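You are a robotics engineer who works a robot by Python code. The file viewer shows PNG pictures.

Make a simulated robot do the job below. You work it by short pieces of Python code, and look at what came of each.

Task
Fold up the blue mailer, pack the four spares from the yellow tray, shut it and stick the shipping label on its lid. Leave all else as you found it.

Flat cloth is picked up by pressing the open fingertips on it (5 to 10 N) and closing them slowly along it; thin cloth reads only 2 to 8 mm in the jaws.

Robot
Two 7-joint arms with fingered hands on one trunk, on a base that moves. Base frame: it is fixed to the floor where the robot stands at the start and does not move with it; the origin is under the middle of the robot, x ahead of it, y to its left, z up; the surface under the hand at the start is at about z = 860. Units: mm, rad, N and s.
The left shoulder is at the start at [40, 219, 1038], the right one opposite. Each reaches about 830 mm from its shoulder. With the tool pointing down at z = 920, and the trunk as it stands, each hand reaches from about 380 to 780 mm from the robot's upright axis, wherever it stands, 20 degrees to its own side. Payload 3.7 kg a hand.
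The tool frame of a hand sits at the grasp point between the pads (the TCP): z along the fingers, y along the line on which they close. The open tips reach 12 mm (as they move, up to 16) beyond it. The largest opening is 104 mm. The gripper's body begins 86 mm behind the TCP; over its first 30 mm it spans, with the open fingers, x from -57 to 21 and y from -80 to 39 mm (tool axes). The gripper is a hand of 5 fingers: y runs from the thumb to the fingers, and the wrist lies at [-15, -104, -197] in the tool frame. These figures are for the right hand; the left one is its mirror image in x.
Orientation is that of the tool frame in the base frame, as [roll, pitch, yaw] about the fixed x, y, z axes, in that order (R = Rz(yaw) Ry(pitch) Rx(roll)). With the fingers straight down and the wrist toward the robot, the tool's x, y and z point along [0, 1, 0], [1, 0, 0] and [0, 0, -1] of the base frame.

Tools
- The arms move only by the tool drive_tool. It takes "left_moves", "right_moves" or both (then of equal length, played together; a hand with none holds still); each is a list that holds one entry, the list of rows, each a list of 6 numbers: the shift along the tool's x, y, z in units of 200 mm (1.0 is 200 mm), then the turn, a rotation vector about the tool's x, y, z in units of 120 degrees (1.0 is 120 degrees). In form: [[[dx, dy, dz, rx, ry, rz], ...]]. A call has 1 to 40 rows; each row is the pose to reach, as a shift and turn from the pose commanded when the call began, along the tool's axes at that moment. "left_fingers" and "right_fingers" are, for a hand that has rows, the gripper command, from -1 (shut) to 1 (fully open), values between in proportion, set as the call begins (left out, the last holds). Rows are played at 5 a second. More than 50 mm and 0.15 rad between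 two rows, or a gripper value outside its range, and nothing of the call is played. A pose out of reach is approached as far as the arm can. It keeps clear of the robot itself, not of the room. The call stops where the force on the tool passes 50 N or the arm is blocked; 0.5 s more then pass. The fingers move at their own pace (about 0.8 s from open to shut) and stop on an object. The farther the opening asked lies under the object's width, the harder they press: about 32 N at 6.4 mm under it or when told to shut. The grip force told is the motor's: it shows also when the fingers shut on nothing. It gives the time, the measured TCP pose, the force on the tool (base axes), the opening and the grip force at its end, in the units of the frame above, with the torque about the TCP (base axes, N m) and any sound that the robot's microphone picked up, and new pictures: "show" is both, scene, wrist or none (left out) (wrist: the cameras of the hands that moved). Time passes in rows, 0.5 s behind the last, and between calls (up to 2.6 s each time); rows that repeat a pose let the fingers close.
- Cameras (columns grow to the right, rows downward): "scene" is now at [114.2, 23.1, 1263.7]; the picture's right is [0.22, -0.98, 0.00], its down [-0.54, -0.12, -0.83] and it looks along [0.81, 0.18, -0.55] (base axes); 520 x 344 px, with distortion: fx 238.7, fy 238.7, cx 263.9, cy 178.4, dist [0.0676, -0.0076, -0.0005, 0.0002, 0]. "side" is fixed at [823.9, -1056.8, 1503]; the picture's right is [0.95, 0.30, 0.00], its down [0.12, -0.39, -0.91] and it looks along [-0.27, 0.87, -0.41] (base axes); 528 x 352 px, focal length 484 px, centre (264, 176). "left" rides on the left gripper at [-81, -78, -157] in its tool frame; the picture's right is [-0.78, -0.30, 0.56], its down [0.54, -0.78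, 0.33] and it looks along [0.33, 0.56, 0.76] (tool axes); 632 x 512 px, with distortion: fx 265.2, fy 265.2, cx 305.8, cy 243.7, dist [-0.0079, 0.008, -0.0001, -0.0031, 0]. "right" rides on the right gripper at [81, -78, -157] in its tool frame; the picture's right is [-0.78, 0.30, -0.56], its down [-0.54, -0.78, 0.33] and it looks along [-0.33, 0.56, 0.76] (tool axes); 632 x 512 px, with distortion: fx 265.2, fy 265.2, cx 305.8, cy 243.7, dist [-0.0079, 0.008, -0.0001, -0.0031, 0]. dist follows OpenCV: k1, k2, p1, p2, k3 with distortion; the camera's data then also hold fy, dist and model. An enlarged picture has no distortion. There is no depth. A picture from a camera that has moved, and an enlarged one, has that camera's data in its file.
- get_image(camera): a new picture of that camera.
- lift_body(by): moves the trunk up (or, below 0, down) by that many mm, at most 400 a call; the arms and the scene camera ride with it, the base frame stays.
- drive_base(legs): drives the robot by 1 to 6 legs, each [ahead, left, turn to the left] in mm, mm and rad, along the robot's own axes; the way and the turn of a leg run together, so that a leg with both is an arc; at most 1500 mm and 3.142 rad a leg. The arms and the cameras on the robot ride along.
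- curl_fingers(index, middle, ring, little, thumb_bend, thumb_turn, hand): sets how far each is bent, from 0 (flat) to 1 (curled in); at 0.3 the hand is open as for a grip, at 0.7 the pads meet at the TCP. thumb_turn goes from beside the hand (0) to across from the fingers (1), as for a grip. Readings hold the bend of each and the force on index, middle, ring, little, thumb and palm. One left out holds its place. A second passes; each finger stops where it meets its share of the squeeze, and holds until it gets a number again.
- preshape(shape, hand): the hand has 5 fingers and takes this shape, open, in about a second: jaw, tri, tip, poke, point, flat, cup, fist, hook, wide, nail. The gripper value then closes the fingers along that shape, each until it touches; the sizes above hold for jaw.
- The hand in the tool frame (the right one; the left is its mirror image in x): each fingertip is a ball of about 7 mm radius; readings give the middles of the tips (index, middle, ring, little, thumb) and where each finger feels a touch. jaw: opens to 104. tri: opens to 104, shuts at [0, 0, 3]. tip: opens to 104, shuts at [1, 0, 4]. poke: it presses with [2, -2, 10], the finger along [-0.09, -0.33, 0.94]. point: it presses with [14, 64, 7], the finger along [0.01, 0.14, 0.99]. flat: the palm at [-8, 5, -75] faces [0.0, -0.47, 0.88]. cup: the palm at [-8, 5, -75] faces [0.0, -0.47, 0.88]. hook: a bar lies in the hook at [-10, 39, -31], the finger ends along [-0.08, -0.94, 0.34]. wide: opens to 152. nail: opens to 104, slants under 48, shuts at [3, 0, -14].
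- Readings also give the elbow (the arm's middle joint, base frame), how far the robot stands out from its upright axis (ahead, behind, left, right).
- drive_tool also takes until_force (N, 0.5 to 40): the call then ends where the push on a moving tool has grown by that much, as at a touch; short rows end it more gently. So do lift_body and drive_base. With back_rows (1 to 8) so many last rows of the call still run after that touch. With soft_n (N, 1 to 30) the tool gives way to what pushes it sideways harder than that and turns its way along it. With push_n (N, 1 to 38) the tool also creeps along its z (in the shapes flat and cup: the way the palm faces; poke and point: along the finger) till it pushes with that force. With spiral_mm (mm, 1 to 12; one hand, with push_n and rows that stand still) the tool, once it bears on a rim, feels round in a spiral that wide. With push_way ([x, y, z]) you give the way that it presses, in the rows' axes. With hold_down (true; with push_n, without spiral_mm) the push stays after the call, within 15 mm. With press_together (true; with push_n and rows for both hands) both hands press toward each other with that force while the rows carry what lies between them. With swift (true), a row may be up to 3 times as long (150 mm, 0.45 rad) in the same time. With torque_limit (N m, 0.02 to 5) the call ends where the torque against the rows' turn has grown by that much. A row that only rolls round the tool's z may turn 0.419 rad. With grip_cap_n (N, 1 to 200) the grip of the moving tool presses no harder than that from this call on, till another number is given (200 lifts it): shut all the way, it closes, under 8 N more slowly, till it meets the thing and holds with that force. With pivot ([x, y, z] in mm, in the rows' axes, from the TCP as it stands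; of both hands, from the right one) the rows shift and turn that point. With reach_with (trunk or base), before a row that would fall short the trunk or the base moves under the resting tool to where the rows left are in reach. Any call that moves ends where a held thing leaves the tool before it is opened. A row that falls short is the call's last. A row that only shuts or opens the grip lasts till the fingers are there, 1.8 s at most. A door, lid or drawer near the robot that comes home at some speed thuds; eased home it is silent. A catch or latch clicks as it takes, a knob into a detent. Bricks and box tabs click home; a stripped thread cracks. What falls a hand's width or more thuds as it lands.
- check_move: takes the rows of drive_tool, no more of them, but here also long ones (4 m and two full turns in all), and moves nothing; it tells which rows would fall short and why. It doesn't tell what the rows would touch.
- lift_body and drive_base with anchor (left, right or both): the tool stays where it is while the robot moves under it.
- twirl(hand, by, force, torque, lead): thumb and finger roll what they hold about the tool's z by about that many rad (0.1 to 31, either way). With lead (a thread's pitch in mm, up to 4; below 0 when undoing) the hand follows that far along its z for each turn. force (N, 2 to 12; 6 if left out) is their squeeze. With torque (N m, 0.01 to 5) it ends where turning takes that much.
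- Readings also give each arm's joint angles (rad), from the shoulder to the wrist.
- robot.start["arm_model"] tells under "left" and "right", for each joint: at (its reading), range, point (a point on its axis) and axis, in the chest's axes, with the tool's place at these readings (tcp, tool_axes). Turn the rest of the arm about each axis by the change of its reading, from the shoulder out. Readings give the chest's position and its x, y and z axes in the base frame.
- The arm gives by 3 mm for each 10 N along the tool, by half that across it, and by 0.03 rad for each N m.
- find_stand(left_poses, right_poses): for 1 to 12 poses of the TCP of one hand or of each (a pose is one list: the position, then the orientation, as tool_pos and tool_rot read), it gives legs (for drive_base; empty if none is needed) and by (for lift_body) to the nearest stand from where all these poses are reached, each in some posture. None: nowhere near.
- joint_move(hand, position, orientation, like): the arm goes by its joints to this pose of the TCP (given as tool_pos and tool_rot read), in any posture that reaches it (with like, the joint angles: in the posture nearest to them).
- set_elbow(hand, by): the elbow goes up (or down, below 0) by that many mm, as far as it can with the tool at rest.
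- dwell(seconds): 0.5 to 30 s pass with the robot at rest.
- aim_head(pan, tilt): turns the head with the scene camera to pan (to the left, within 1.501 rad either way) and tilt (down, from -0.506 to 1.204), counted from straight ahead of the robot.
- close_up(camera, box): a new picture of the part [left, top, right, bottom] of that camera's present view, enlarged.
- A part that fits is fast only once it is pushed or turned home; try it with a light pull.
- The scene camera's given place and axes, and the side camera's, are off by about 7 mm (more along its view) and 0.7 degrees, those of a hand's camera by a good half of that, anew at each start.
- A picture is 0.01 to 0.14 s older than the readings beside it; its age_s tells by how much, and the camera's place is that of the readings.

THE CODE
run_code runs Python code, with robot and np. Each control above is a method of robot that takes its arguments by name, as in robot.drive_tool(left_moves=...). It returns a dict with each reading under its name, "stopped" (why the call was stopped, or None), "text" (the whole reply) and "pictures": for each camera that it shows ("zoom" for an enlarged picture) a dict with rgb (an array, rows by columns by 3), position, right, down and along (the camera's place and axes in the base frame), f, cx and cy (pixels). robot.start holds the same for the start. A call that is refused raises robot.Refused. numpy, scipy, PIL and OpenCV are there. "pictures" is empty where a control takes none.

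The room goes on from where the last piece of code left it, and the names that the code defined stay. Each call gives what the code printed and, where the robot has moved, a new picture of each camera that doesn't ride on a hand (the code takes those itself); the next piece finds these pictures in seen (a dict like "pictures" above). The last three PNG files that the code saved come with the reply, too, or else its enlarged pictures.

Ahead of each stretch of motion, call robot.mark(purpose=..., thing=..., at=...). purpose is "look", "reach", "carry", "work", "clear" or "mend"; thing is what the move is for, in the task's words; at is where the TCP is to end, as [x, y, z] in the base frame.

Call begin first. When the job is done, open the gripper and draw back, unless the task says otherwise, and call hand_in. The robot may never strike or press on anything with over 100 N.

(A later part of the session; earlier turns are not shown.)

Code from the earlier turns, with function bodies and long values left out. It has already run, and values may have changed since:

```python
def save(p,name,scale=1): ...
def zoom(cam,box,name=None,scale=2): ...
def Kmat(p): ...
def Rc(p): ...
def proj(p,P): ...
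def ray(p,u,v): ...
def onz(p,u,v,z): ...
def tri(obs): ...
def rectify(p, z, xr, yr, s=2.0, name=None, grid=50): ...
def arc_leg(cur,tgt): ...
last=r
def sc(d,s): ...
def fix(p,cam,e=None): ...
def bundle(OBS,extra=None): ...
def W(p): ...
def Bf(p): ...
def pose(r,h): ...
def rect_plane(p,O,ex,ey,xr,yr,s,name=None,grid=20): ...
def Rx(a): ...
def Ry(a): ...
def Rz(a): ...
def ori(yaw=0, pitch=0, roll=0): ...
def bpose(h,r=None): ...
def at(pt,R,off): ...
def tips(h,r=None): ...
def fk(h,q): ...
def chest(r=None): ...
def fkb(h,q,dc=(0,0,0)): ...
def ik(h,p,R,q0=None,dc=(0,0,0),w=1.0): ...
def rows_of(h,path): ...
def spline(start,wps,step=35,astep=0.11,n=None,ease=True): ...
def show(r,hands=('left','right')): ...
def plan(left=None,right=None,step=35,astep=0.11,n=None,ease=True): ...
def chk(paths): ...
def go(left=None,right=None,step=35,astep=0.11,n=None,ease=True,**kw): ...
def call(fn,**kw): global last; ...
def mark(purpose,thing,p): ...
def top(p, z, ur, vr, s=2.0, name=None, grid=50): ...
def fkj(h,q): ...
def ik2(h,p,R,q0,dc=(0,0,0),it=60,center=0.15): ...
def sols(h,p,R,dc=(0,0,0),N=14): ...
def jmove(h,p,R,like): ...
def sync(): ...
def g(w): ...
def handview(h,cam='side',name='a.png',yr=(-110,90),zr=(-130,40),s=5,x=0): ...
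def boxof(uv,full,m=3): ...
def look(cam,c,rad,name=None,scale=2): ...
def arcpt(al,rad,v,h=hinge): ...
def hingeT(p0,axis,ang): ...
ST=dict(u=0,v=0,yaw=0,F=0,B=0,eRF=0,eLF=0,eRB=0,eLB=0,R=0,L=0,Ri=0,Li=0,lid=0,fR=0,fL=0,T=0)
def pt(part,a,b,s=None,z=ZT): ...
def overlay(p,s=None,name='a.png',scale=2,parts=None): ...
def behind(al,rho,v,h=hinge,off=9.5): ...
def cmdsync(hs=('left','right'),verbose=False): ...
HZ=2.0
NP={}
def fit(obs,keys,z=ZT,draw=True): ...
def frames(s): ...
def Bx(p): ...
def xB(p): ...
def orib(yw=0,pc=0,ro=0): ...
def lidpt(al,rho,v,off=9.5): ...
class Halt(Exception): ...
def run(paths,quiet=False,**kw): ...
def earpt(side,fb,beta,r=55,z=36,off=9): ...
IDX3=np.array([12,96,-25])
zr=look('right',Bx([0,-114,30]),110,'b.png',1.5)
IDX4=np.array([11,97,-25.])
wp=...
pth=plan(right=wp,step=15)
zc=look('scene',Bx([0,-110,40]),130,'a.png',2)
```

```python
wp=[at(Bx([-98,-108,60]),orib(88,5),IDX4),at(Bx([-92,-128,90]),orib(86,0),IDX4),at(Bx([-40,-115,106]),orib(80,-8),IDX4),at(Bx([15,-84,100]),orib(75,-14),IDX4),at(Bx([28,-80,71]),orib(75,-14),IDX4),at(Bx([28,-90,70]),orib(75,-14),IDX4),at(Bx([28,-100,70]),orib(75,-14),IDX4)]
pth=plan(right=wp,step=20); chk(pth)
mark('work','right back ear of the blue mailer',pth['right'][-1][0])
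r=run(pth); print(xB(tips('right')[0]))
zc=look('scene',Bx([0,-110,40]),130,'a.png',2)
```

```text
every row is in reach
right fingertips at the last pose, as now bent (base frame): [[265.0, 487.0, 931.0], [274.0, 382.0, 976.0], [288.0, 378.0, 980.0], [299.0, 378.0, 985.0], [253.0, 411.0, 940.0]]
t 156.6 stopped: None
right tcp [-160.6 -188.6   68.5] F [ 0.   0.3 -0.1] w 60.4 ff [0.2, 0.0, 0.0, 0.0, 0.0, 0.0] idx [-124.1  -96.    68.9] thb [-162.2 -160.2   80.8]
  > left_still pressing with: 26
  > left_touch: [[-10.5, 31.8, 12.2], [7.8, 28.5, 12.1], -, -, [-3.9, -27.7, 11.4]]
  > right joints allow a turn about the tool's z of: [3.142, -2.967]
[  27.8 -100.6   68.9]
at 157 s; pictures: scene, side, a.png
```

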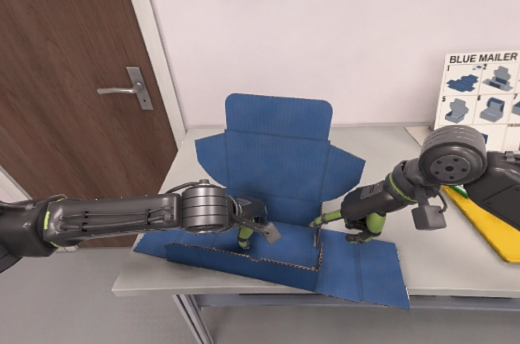

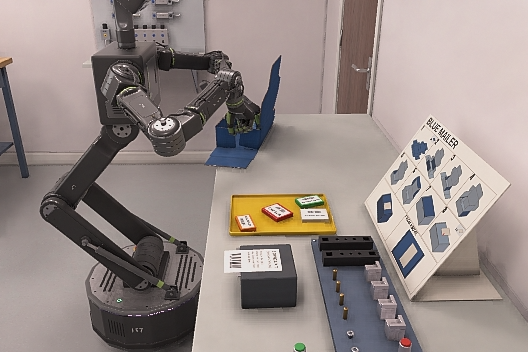

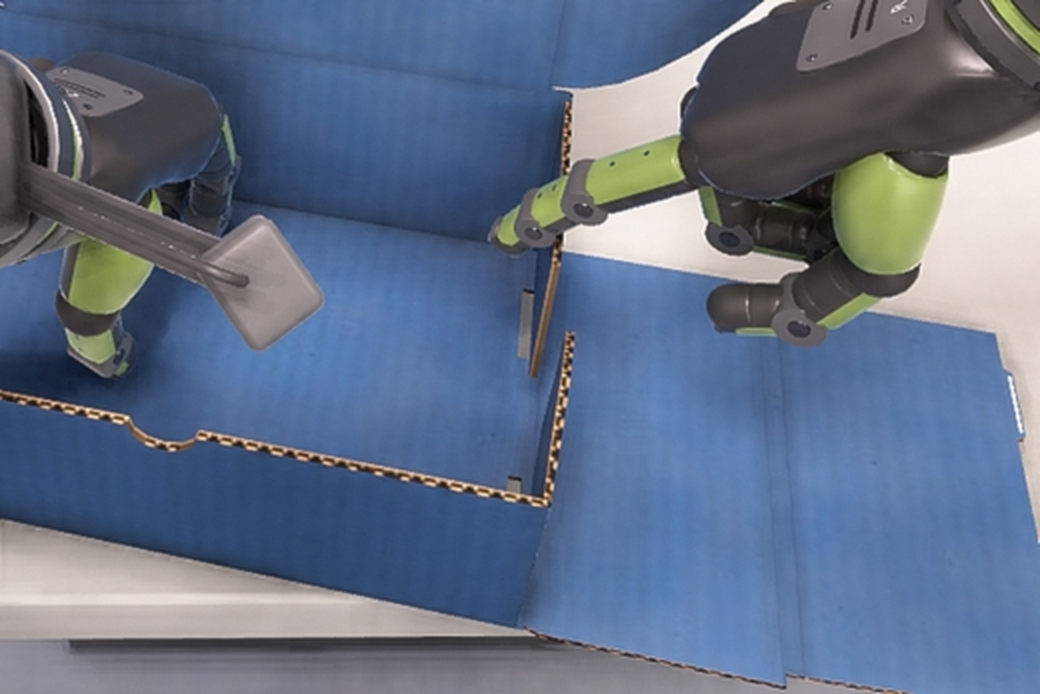

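```python
wp=[at(Bx([28,-104,78]),orib(75,-14),IDX4),at(Bx([30,-122,96]),orib(77,-11),IDX4),at(Bx([55,-155,80]),orib(86,-2),IDX4),at(Bx([92,-152,56]),orib(95,5),IDX4),at(Bx([105,-130,50]),orib(98,6),IDX4),at(Bx([103,-102,50]),orib(98,6),IDX4),at(Bx([85,-100,50]),orib(98,6),IDX4)]
pth=plan(right=wp,step=18); chk(pth)
mark('work','back wall of the blue mailer',pth['right'][-1][0])
r=run(pth); print(xB(tips('right')[0]))
zc=look('scene',Bx([0,-110,40]),130,'a.png',2)
zs=look('side',[-120,-100,60],150,'b.png',2.4)
```

```text
every row is in reach
right fingertips at the last pose, as now bent (base frame): [[325.0, 491.0, 908.0], [373.0, 389.0, 918.0], [388.0, 389.0, 922.0], [398.0, 393.0, 927.0], [340.0, 418.0, 894.0]]
t 159.8 stopped: None
right tcp [ -66.2 -202.8   14.3] F [-0.2 -0.7  0.4] w 60.4 ff [0.1, 0.0, 0.0, 0.0, 0.1, 0.1] idx [ -69.4 -109.3   48.2] thb [ -79.3 -182.9   34.1]
  > left_still pressing with: 26
  > left_touch: [[-10.0, 32.5, 12.6], [7.7, 28.6, 12.2], -, -, [-4.5, -28.2, 11.4]]
  > right joints allow a turn about the tool's z of: [3.491, -2.094]
[  84.  -101.3   48.2]
at 160 s; pictures: scene, side, a.png, b.png
```

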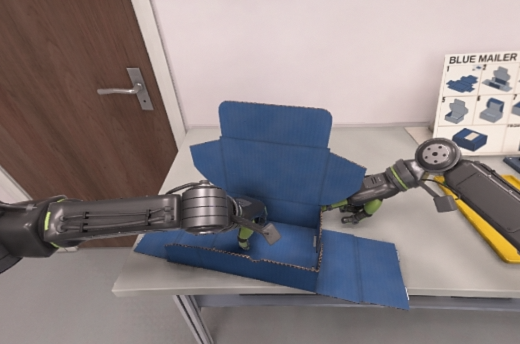

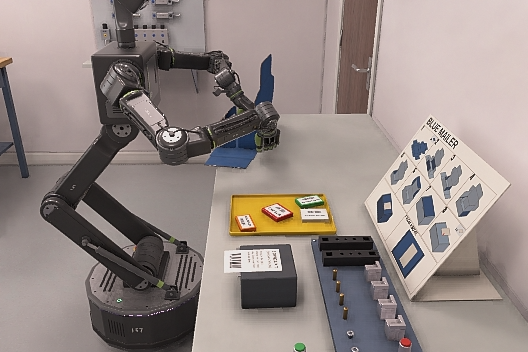

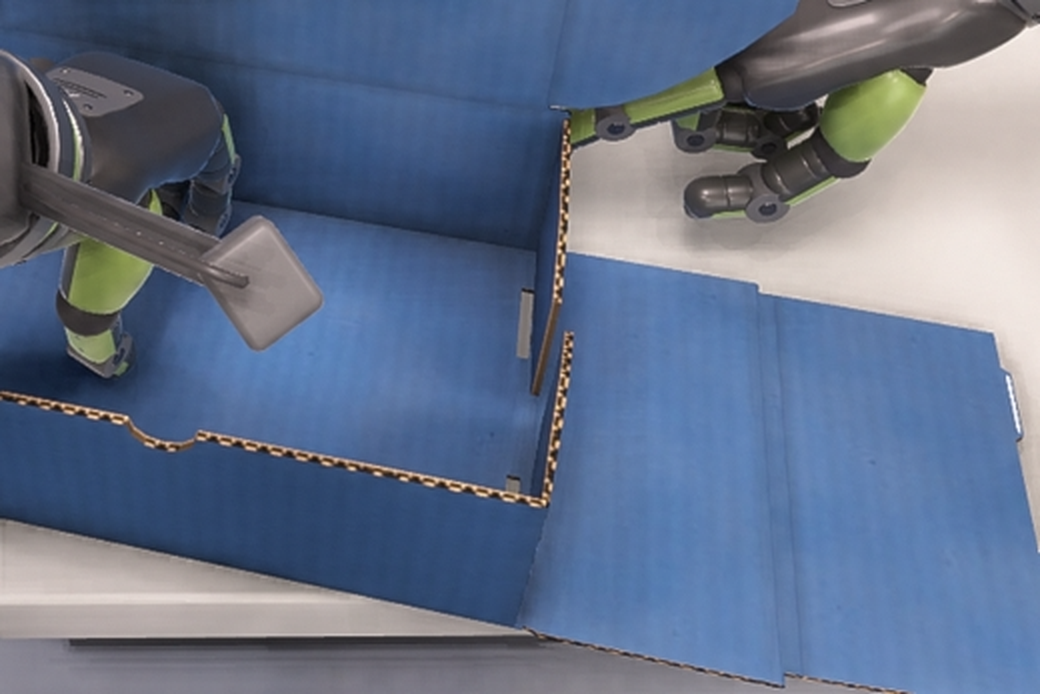

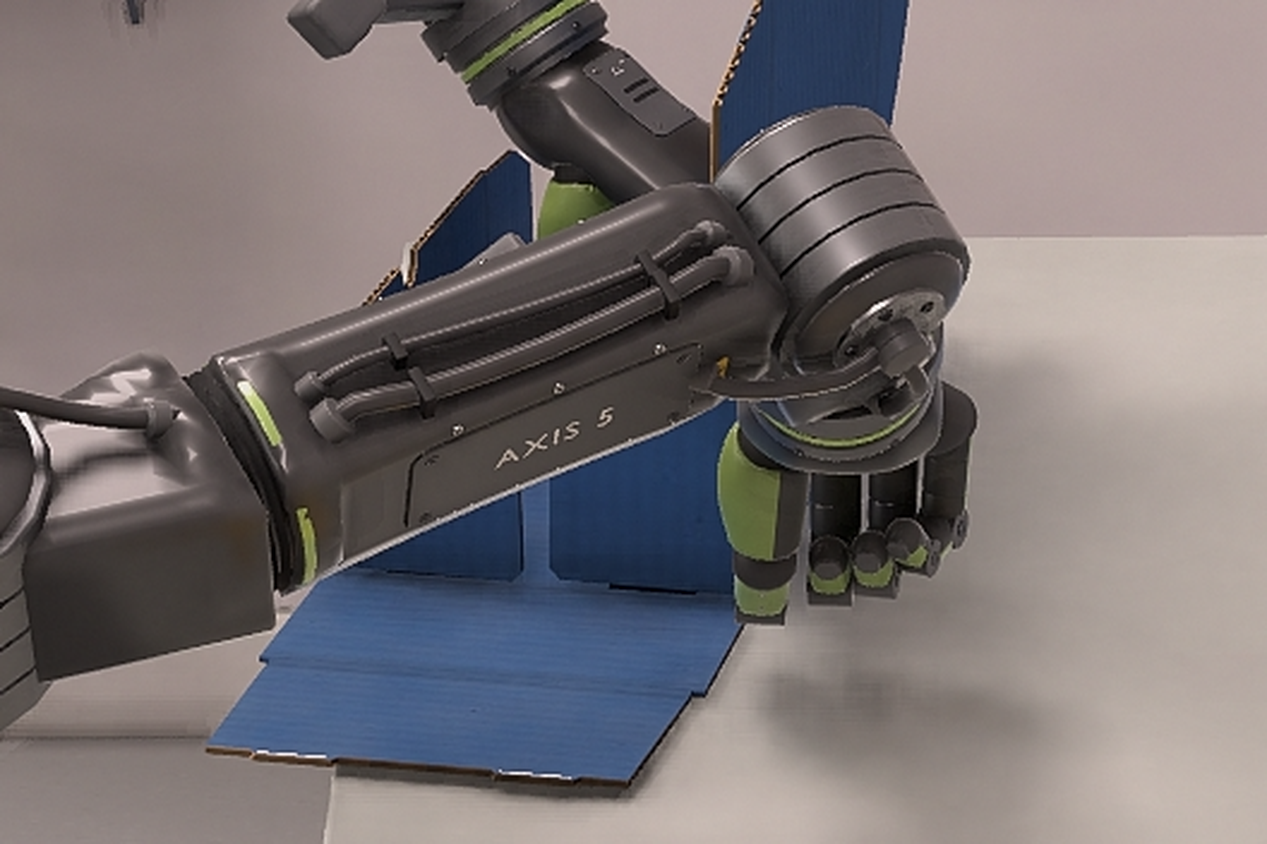

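```python
zs=look('side',[-100,-60,170],170,'b.png',2.4)
zc=look('scene',[-90,-20,130],230,'a.png',2.4)
```

```text
at 160 s; pictures: b.png, a.png
```

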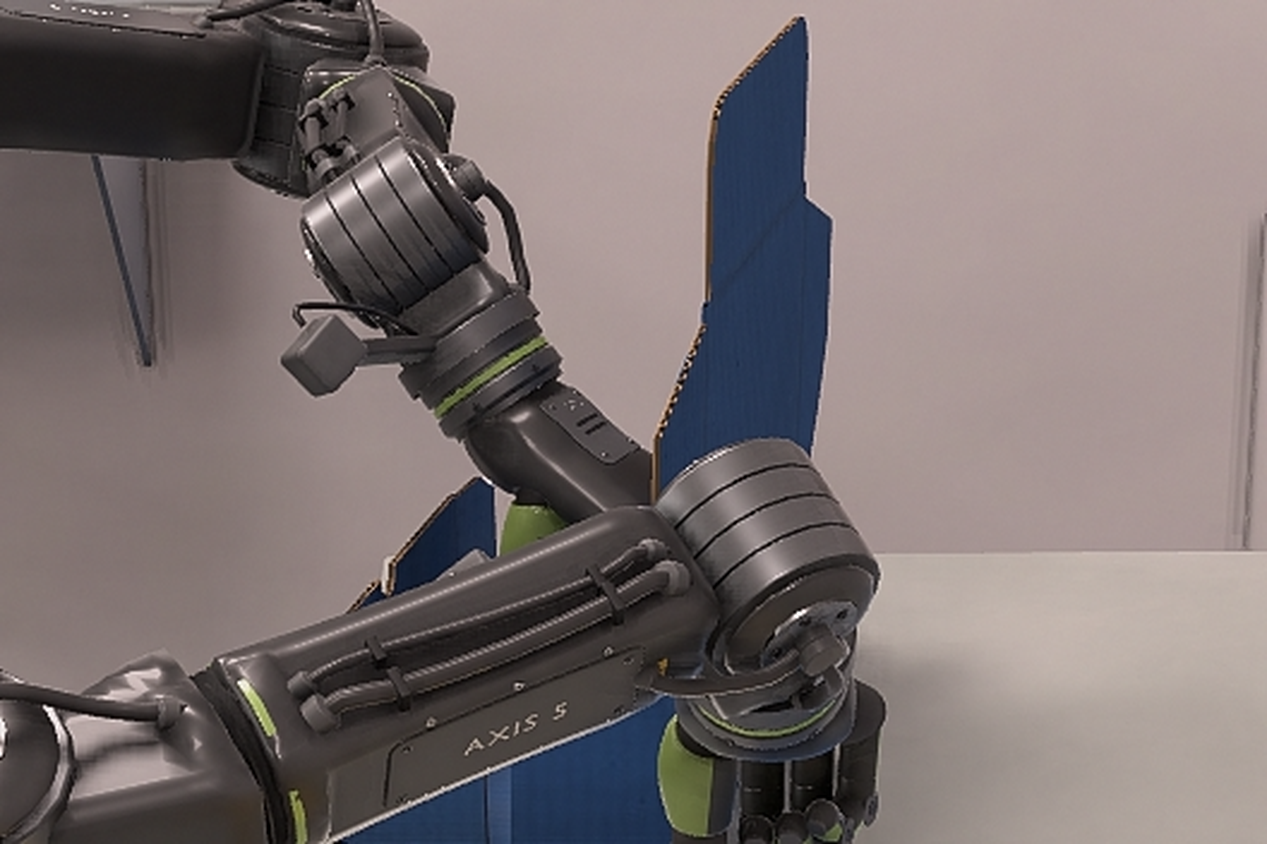

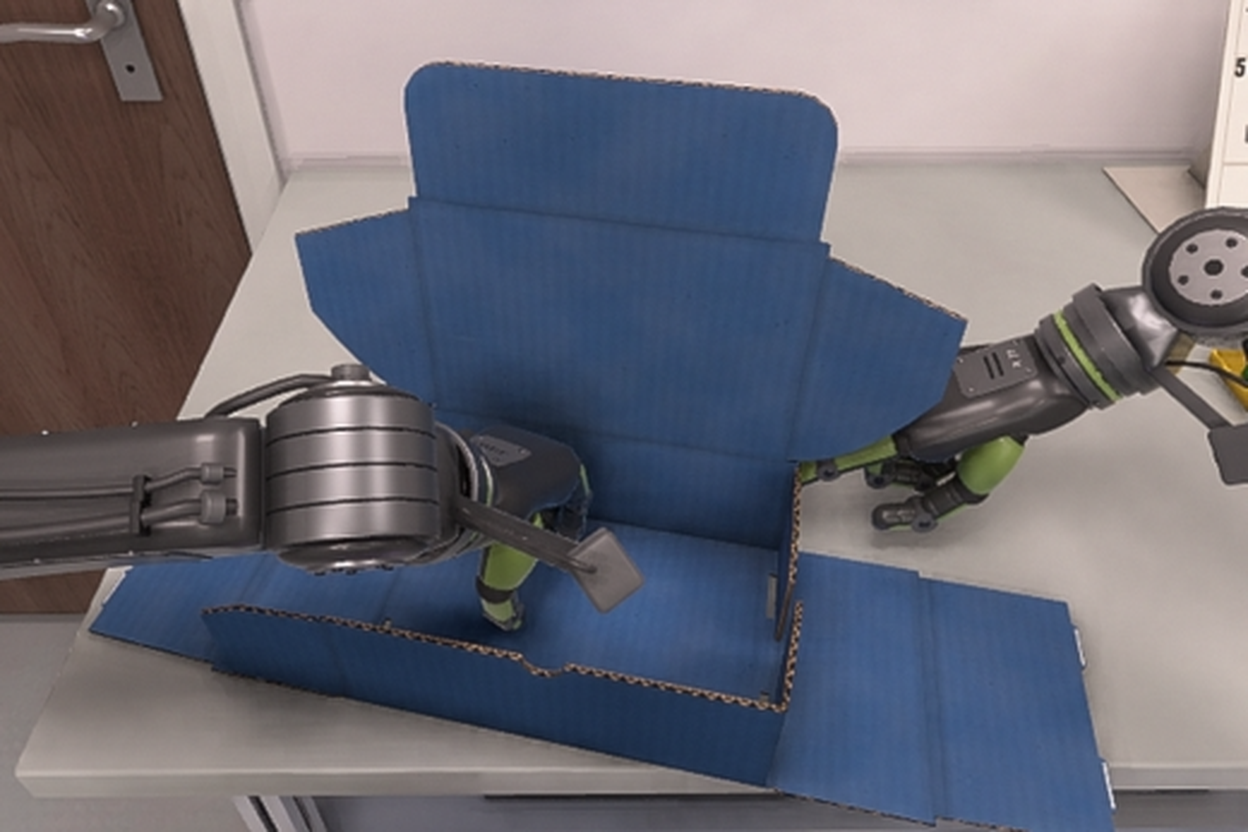

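```python
def T2(*obs):
    X,e=tri([(p,(u+.5)/s-.5,(v+.5)/s-.5) for p,s,(u,v) in obs]); return xB(Bf(X)),np.round(e,1)
ST.update(B=89,lid=-1,eRB=88,eRF=86,F=89)
fit([(zc,2.4,dict(sRB=(772,595),RiB=(1067,602),RoB=(919,571),LiF=(90,630),nL=(521,655),nR=(566,665),eLF1=(203,610),fwR=(783,710),eRF1=(799,604),bRF=(768,785),bwR=(799,462)))],['u','v','yaw','F','eRF','B'])
print('fR2',T2((zc,2.4,(965,320)),(zs,2.4,(655,438))))
print('lidR',T2((zc,2.4,(830,244)),(zs,2.4,(705,304))))
print('fL2',T2((zc,2.4,(296,235)),(zs,2.4,(831,218))))
print('eLF1',T2((zc,2.4,(203,610)),(zs,2.4,(492,487))))
def sidept(side,phi,rad,u,off=8.5):
    a=np.radians(phi); k=-1 if side=='R' else 1
    return Bx([u,k*(117+rad*np.cos(a)+off*np.sin(a)),2+rad*np.sin(a)-off*np.cos(a)])
print(Bx([-70.7,-285,0]),Bx([-52,-285,0]),Bx([-57,-265,0]))
```

```text
{'u': -128.9, 'v': 8.7, 'yaw': -12.8, 'F': 89.9, 'eRF': 83.0, 'B': 87.9} rms mm 0.67 max 1.6
fR2 (array([  75.9, -177.6,  200.5]), array([0.8, 0.8]))
lidR (array([  80.2, -107.5,  233.2]), array([0.1, 0.1]))
fL2 (array([ 79.9, 178.3, 200.6]), array([0.2, 0.2]))
eLF1 (array([-78.9, 185.9,  65.5]), array([0.8, 0.8]))
[-261.  -253.6    0. ] [-242.7 -257.7    0. ] [-243.2 -237.1    0. ]
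at 160 s; pictures: none, as the robot has not moved
```

```python
wp=[at(Bx([97,-118,52]),orib(97,6),IDX4),at(Bx([92,-170,62]),orib(92,5),IDX4),at(Bx([30,-270,70]),orib(76,5),IDX4),at(Bx([-45,-312,45]),orib(66,5),IDX4),at(Bx([-60,-308,-4]),orib(65,7),IDX4),at(Bx([-57,-285,-10]),orib(65,8),IDX4),at(Bx([-55,-267,-8]),orib(66,9),IDX4),at(sidept('R',8,149,-52),orib(70,11),IDX4)]
pth=plan(right=wp,step=28); chk(pth); print(len(pth['right']))
mark('reach','right side wall of the blue mailer',pth['right'][-1][0])
r=run(pth); print(xB(tips('right')[0]))
zc=look('scene',Bx([0,-180,20]),130,'a.png',2)
```

```text
every row is in reach
right fingertips at the last pose, as now bent (base frame): [[208.0, 311.0, 872.0], [203.0, 198.0, 872.0], [216.0, 191.0, 876.0], [227.0, 189.0, 881.0], [188.0, 241.0, 851.0]]
17
t 163.7 stopped: None
right tcp [-278.4 -320.2  -28.6] F [ 0.3 -1.  -0.2] w 60.6 ff [0.6, 0.0, 0.1, 0.0, 0.0, 0.0] idx [-239.4 -239.1   14.4] thb [-281.9 -298.    -7.2]
  > left_still pressing with: 26
  > left_touch: [[-10.5, 33.2, 12.0], [7.5, 29.6, 11.1], -, -, [-3.8, -28.0, 10.9]]
  > right_touch: [[12.2, 83.1, -50.0], -, -, -, -]
  > right joints allow a turn about the tool's z of: [0.873, -2.967]
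[ -52.8 -266.1   14.4]
at 164 s; pictures: scene, side, a.png
```

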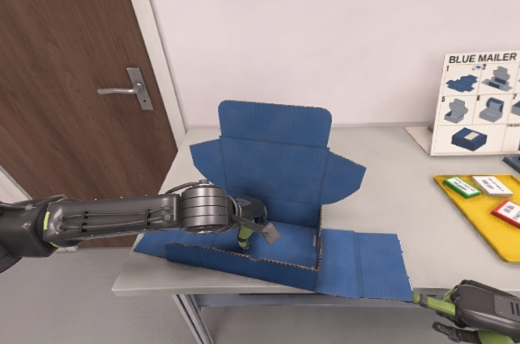

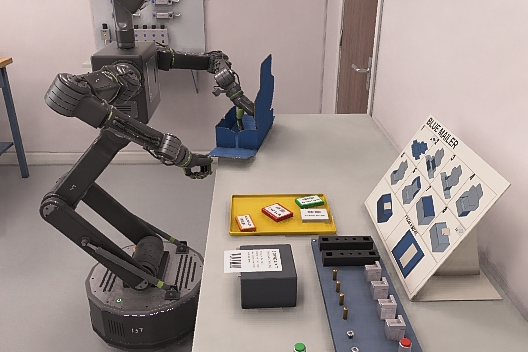

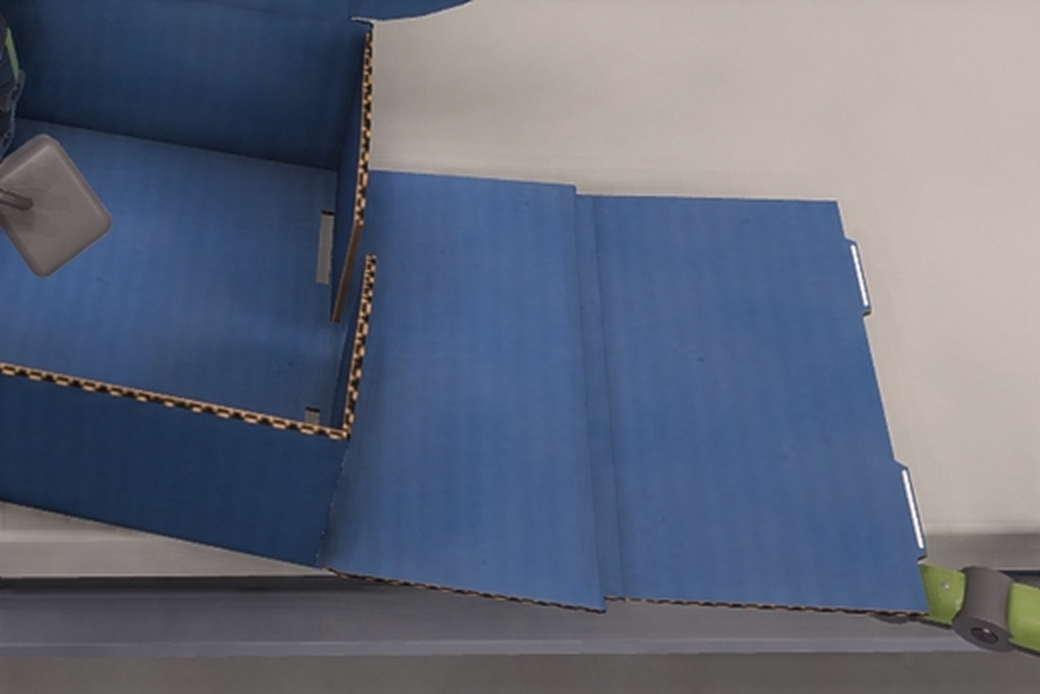

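```python
wp=[at(sidept('R',a,rad,u),orib(yw,pc),IDX4) for a,rad,u,yw,pc in [(15,147,-44,77,14),(28,146,-30,85,18),(45,146,-15,90,22),(65,146,-8,90,25),(80,146,-5,90,26),(92,146,-5,90,26)]]
pth=plan(right=wp,step=22); chk(pth)
mark('work','right side wall of the blue mailer',pth['right'][-1][0])
r=run(pth); print(xB(tips('right')[0]))
zc=look('scene',Bx([0,-110,70]),130,'a.png',2)
zs=look('side',Bx([0,-110,90]),120,'b.png',2)
```

```text
every row is in reach
right fingertips at the last pose, as now bent (base frame): [[238.0, 461.0, 1007.0], [271.0, 357.0, 977.0], [286.0, 354.0, 980.0], [297.0, 354.0, 985.0], [241.0, 396.0, 967.0]]
t 166.6 stopped: None
right tcp [-166.3 -184.2   82. ] F [-0.6 -1.1 -0.7] w 53.2 ff [0.9, 0.1, 0.0, 0.1, 0.0, 0.0] idx [-169.8 -109.1  136.1] thb [-178.5 -170.5  107. ]
  > left_still pressing with: 26
  > left_touch: [[-9.4, 33.2, 11.8], [7.7, 29.2, 11.0], -, -, [-3.8, -28.6, 11.5]]
  > right_touch: [[18.5, 97.7, -16.3], -, -, -, -]
  > right joints allow a turn about the tool's z of: [0.524, -2.793]
[ -13.8 -124.   136.1]
at 167 s; pictures: scene, side, a.png, b.png
```

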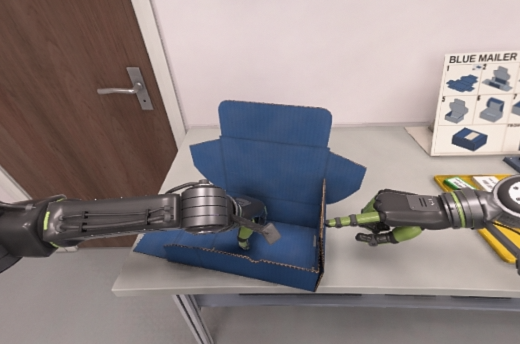

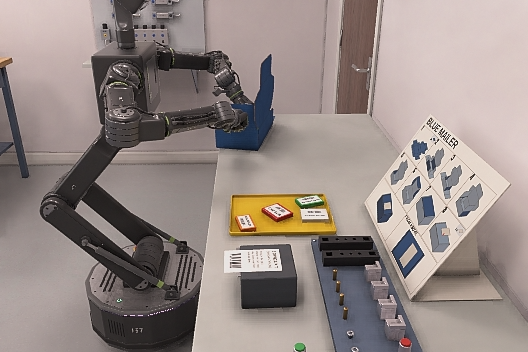

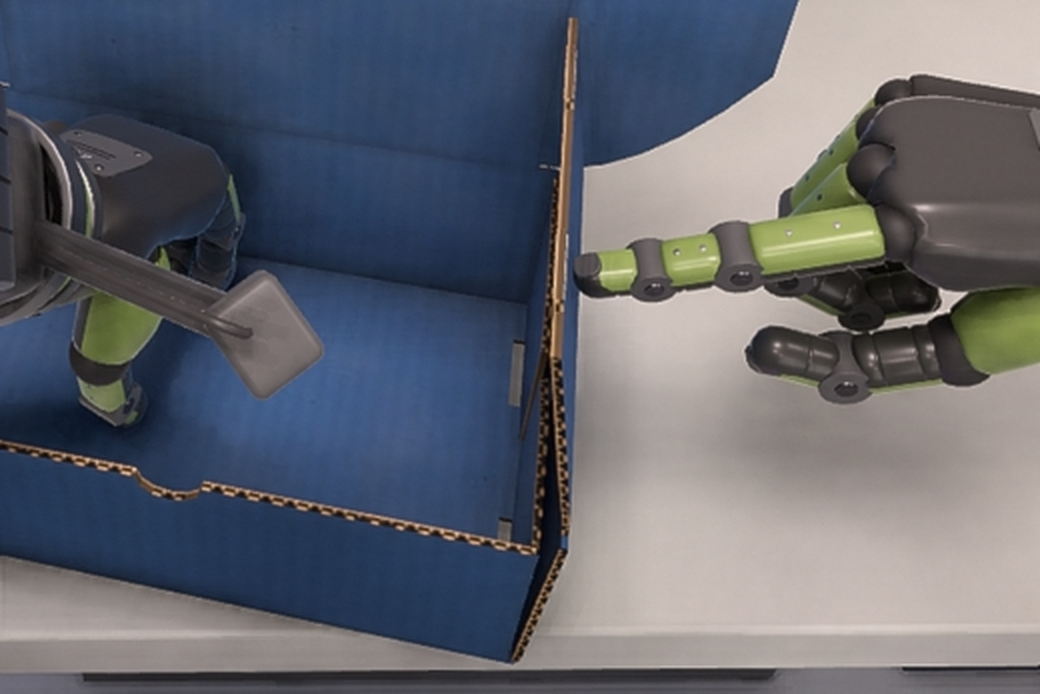

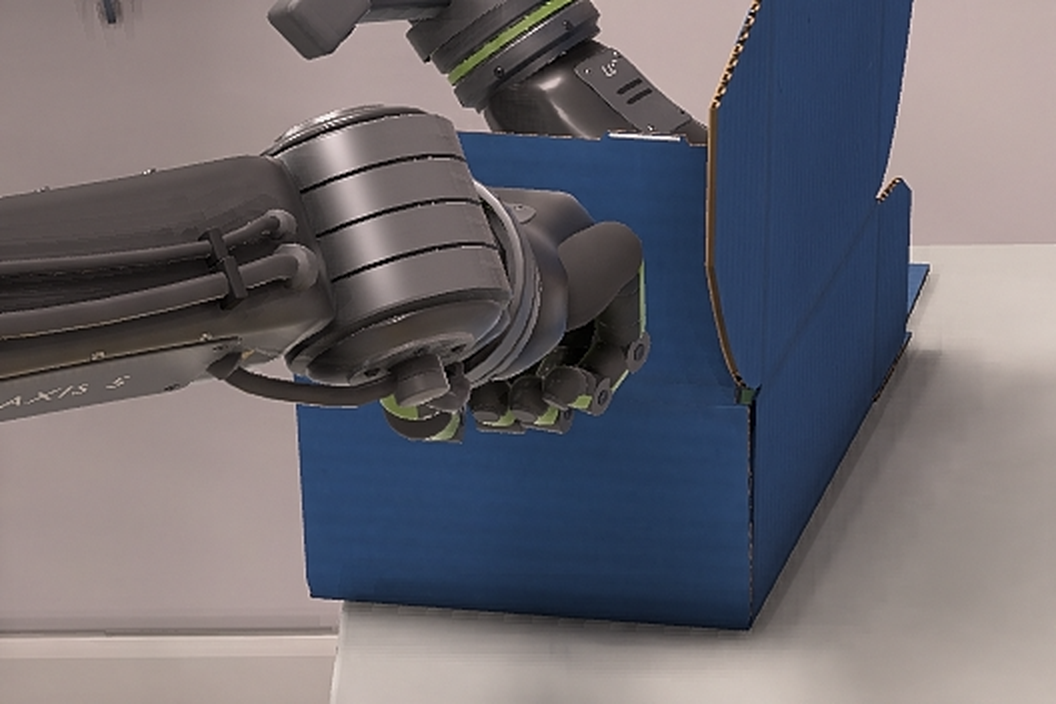

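```python
wp=[at(sidept('R',75,143,-8),orib(90,28),IDX4),at(sidept('R',58,147,-8),orib(90,31),IDX4),at(Bx([-8,-232,130]),orib(90,36),IDX4)]
mark('reach','right side wall of the blue mailer',wp[-1][0])
r=go(right=wp,step=24)
r=call('preshape',shape='jaw',hand='right'); print(r['right_fingertips'],r['right_bend'])
zc=look('scene',Bx([0,-150,70]),130,'a.png',2)
```

```text
t 168.8 stopped: None
right tcp [-191.3 -278.9   52.2] F [-0.3 -0.8  0.5] w 60.7 ff [0.0, 0.0, 0.0, 0.0, 0.0, 0.0] idx [-189.6 -214.4  128.7] thb [-204.3 -269.5   78.7]
  > left_still pressing with: 26
  > left_touch: [[-9.9, 32.6, 12.1], [8.0, 29.2, 12.3], -, -, [-4.4, -29.2, 10.3]]
  > right joints allow a turn about the tool's z of: [0.0, -2.269]
[[6.3, 61.2, 1.9], [-11.2, 50.7, 4.7], [-27.7, 55.3, 0.2], [-43.5, 49.7, -14.2], [1.2, -57.4, 2.0]] [0.29, 0.37, 0.33, 0.39, 0.33, 0.97]
at 170 s; pictures: scene, side, a.png
```

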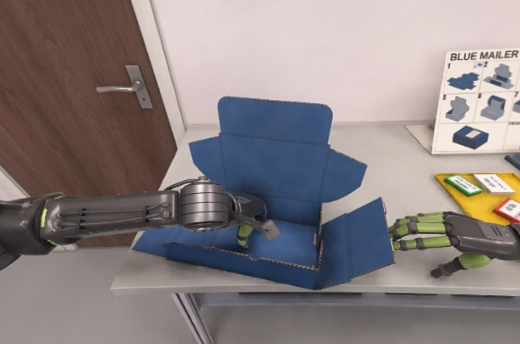

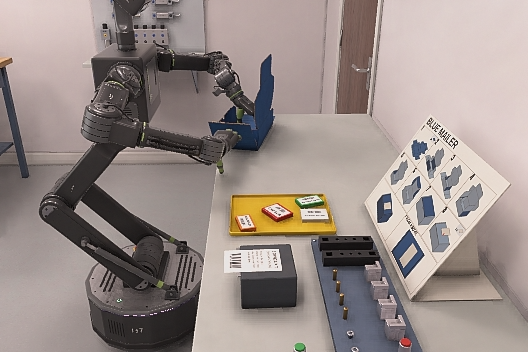

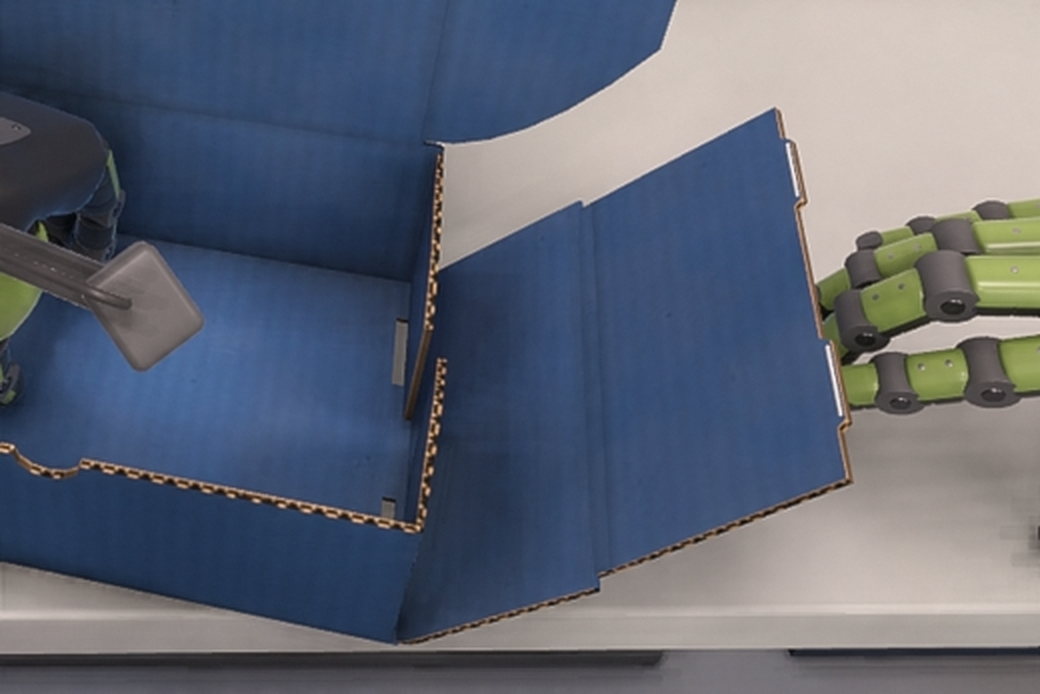

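```python
c=Bx([0,-80,40])
a=look('scene',c,230,'a.png',2)
b=look('side',c,260,'b.png',2)
rr=fix(robot.get_image(camera='right')['pictures']['right'],'right'); save(rr,'c.png',1.5)
show(last)
print(NP)
```

```text
t 169.7 stopped: None
left tcp [-111.    34.9   15.8] F [ 1.1 -1.  25.6] w 45.8 ff [15.4, 2.7, 0.0, 0.0, 7.5, 0.0] idx [-85.3  16.9  13. ] thb [-134.2   46.5   12.9]
right tcp [-191.2 -278.6   51.8] F [-0.2  0.1  0.1] w 95.3 ff [0.0, 0.0, 0.0, 0.1, 0.1, 0.0] idx [-186.3 -227.8   86.2] thb [-202.3 -322.6   16.5]
  > left_still pressing with: 26
  > left_touch: [[-9.0, 33.0, 12.6], [8.2, 28.5, 11.9], -, -, [-4.4, -28.6, 10.9]]
{'sRF': ('base', -40.6, -111.6), 'bRF': ('base', -78.5, -116), 'RiF': ('Ri', -70.7, -285), 'RoF': ('R', -77.5, -200), 'eRF1': ('eRF', -140, -187), 'eRF2': ('eRF', -152.7, -162), 'eRF0': ('eRF', -82.5, -186), 'sRB': ('base', 40.6, -111.6), 'bRB': ('base', 78.5, -116), 'RiB': ('Ri', 70.7, -285), 'RoB': ('R', 77.5, -200), 'eRB1': ('eRB', 140, -187), 'eRB2': ('eRB', 152.7, -162), 'eRB0': ('eRB', 82.5, -186), 'fwR': ('F', -157.5, -115.5), 'bwR': ('B', 157.5, -115.5), 'nR': ('F', -157.5, -11.3), 'lidR': ('lid', 308, -107), 'fR1': ('fR', 223.4, -178.5), 'fR2': ('fR', 275.6, -178.7), 'TR': ('T', 384, -82), 'TcR': ('T', 378.5, -95.5), 'sLF': ('base', -40.6, 111.6), 'bLF': ('base', -78.5, 116), 'LiF': ('Li', -70.7, 285), 'LoF': ('L', -77.5, 200), 'eLF1': ('eLF', -140, 187), 'eLF2': ('eLF', -152.7, 162), 'eLF0': ('eLF', -82.5, 186), 'sLB': ('base', 40.6, 111.6), 'bLB': ('base', 78.5, 116), 'LiB': ('Li', 70.7, 285), 'LoB': ('L', 77.5, 200), 'eLB1': ('eLB', 140, 187), 'eLB2': ('eLB', 152.7, 162), 'eLB0': ('eLB', 82.5, 186), 'fwL': ('F', -157.5, 115.5), 'bwL': ('B', 157.5, 115.5), 'nL': ('F', -157.5, 11.3), 'lidL': ('lid', 308, 107), 'fL1': ('fL', 223.4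, 178.5), 'fL2': ('fL', 275.6, 178.7), 'TL': ('T', 384, 82), 'TcL': ('T', 378.5, 95.5)}
at 170 s; pictures: a.png, b.png, c.png
```

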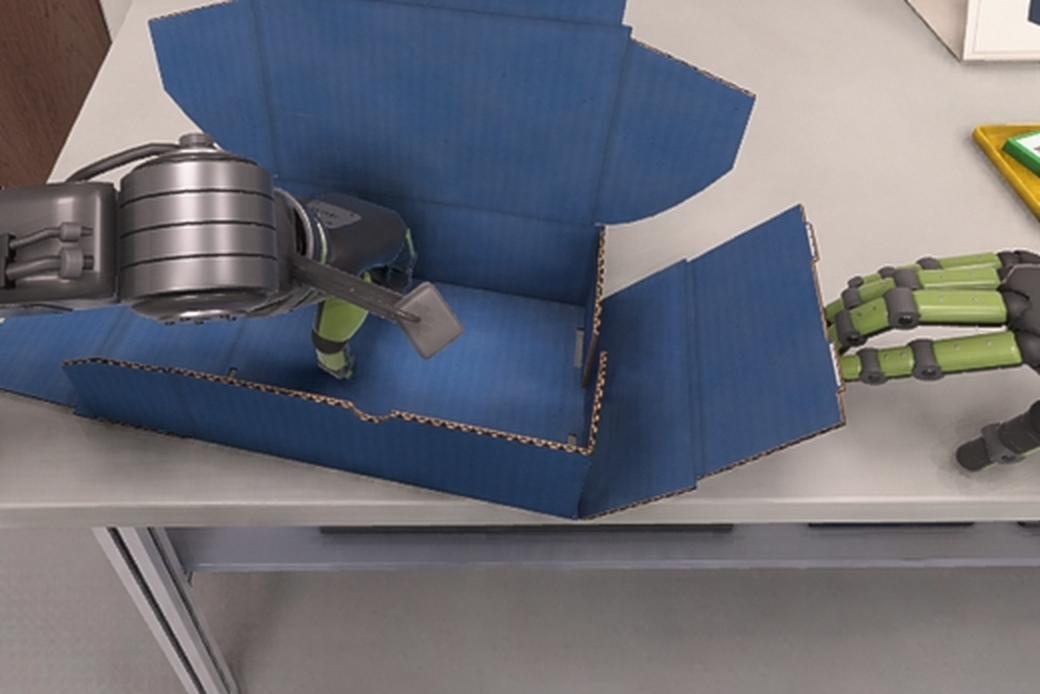

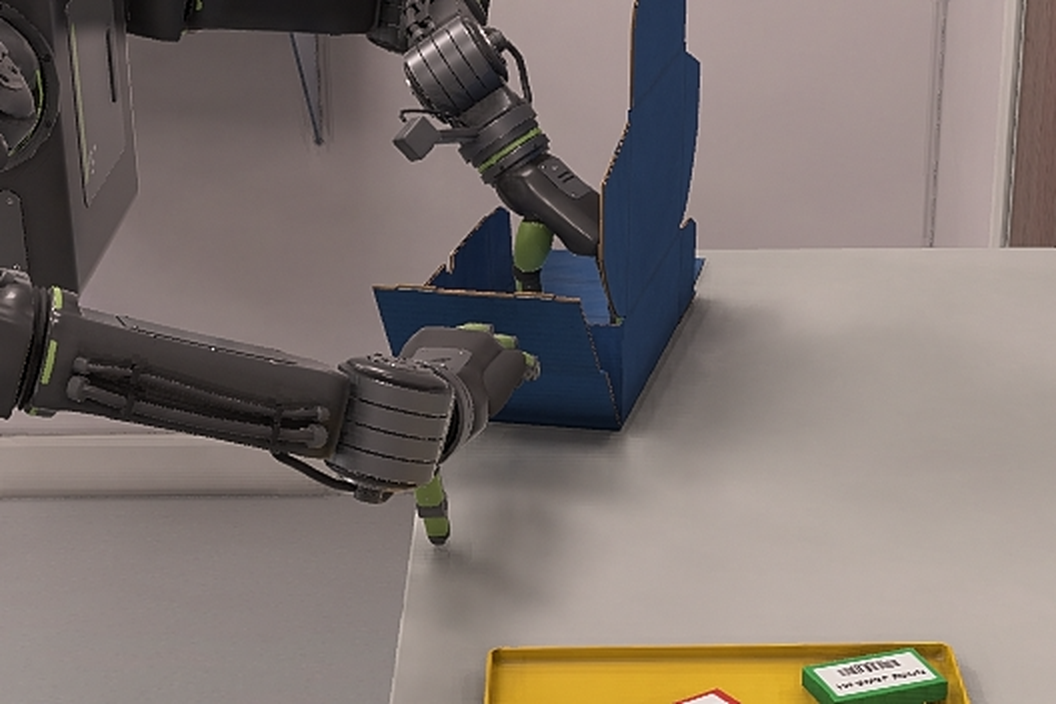

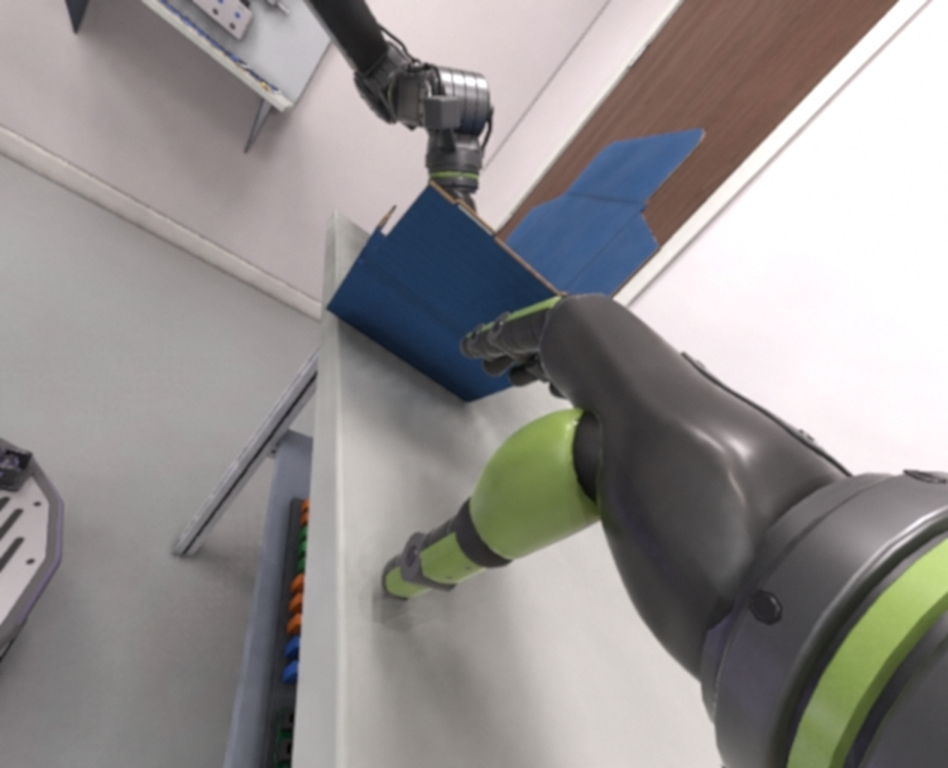

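```python
ST['R']=50
fit([(a,2,{'RiF':(844,424),'RiB':(803,205),'bRF':(580,518),'RoF':(696,488),'RoB':(692,260)}),(b,2,{'RiF':(374,287),'RiB':(579,298),'bRB':(622,428)}),(rr,1.5,{'RiF':(430,184),'bRF':(328,307),'bRB':(467,401)})],['u','v','yaw','R','Ri'])
overlay(a,name='a.png'); overlay(b,name='b.png')
print([xB(t).round(1) for t in tips('right')]); print([xB(t).round(1) for t in tips('left')])
```

```text
{'u': -129.4, 'v': 8.4, 'yaw': -13.1, 'R': 47.8, 'Ri': 6.9} rms mm 1.45 max 4.3
[array([  -1.8, -242.9,   86.2]), array([  15.7, -249.6,   77.7]), array([  32.2, -248.4,   84. ]), array([  48.1, -261.2,   92.4]), array([   4. , -338.9,   16.5])]
[array([41. , 18.2, 13. ]), array([44.8, 34.2, 12.8]), array([50.4, 50.4, 15.5]), array([54.1, 64.5, 29.1]), array([-13.3,  36.1,  12.9])]
at 170 s; pictures: a.png, b.png
```

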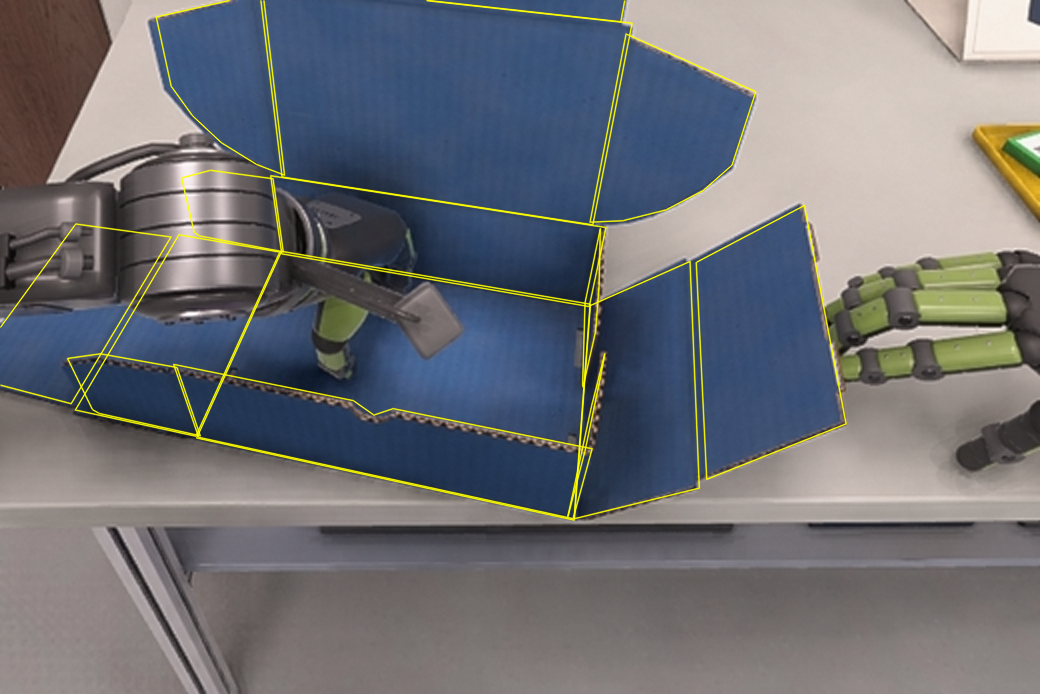

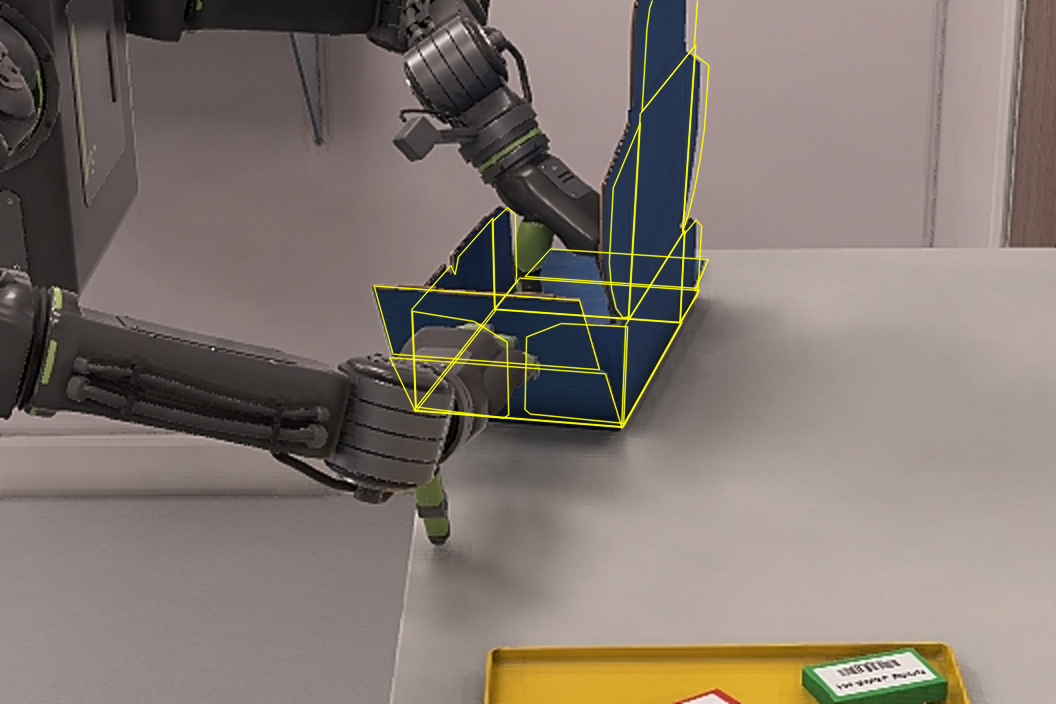

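```python
def sideR(side,p,yw=0): return orib((90 if side=='R' else -90)+yw,p)
def hpose(side,tipv,tipz,p,hy,u=-12,yw=0):
    # finger tip centre (|v| outward positive, z) -> TCP pose ; hy = tip's tool y
    k=-1 if side=='R' else 1; R=sideR(side,p,yw)
    return (Bx([u,k*tipv,tipz])-R@np.array([0,hy,3.5]),R)
def innertip(psi,r,phi=90,off=8.5):
    # returns (outward v, z) of the fingertip centre on the inner panel
    a=np.radians(phi); P=np.array([117,2.])+81.5*np.array([np.cos(a),np.sin(a)])
    a+=np.radians(psi)/2; P=P+7*np.array([np.cos(a),np.sin(a)]); a+=np.radians(psi)/2
    return P+r*np.array([np.cos(a),np.sin(a)])+off*np.array([np.sin(a),-np.cos(a)])
def rollpose(side,psi,r,p,hy,phi=90,u=-12,verbose=True):
    t=innertip(psi,r,phi); ps=hpose(side,t[0],t[1],p,hy,u)
    if verbose: print(phi,psi,'tip',t.round(1),'thumb',xB(ps[0]+ps[1]@np.array([0,-hy-1,2])).round(1),'tcp',xB(ps[0]).round(1),'wrist',(ps[0]+ps[1]@np.array([-15 if side=='R' else 15,-104,-197])).round(0))
    return ps
HY=35
w1=[rollpose('R',5,55,52,HY,phi=48),rollpose('R',3,55,56,HY,phi=70),rollpose('R',5,55,55,HY,phi=90),rollpose('R',30,54,50,HY),rollpose('R',55,51,43,HY),rollpose('R',75,49,35,HY)]
w2=[rollpose('R',95,49,24,HY),rollpose('R',115,55,11,HY),rollpose('R',133,66,0,HY)]
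P=plan(right=w1+w2,step=22,astep=0.09); print(len(P['right'])); chk(P)
```

```text
48 5 tip [215.9 106.8] thumb [ -12.  -260.8   51.8] tcp [ -12.  -240.2   81.4] wrist [-231. -440.  121.]
70 3 tip [171.3 135.3] thumb [ -12.  -212.3   77.3] tcp [ -12.  -193.8  108.3] wrist [-221. -397.  132.]
90 5 tip [120.4 146. ] thumb [ -12.  -162.3   88.7] tcp [ -12.  -143.3  119.4] wrist [-209. -347.  147.]
90 30 tip [ 95.5 141.3] thumb [ -12.  -142.3   87.9] tcp [ -12.  -120.7  116.7] wrist [-203. -322.  164.]
90 55 tip [ 76.9 125.9] thumb [ -12.  -129.8   78.6] tcp [ -12.  -104.9  104.6] wrist [-198. -299.  178.]
90 75 tip [ 67.6 109.9] thumb [ -12.  -126.6   70.5] tcp [-12.  -98.3  92.7] wrist [-194. -281.  194.]
90 95 tip [62.3 92.4] thumb [ -12.  -127.8   64.9] tcp [-12.  -95.7  81.4] wrist [-188. -256.  219.]
90 115 tip [57.7 71.7] thumb [ -12.  -127.6   59.6] tcp [-12.  -92.7  68.5] wrist [-179. -219.  242.]
90 133 tip [56.5 47.5] thumb [ -12.  -127.5   49. ] tcp [-12.  -91.5  51. ] wrist [-171. -183.  248.]
20
right hand would fall short: row 1, 2, 3, 4, 5, 6, 7, 8 (row 1: joint 5 at its end (1 is at the shoulder); short by 15.0 mm and 0.07 rad; another posture of the arm reaches the last pose; with reach_with the robot looks for a place from which the rows are in reach)
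right fingertips at the last pose, as now bent (base frame): [[213.0, 545.0, 905.0], [230.0, 547.0, 904.0], [246.0, 550.0, 907.0], [262.0, 548.0, 926.0], [233.0, 430.0, 906.0]]
at 170 s; pictures: scene, side
```

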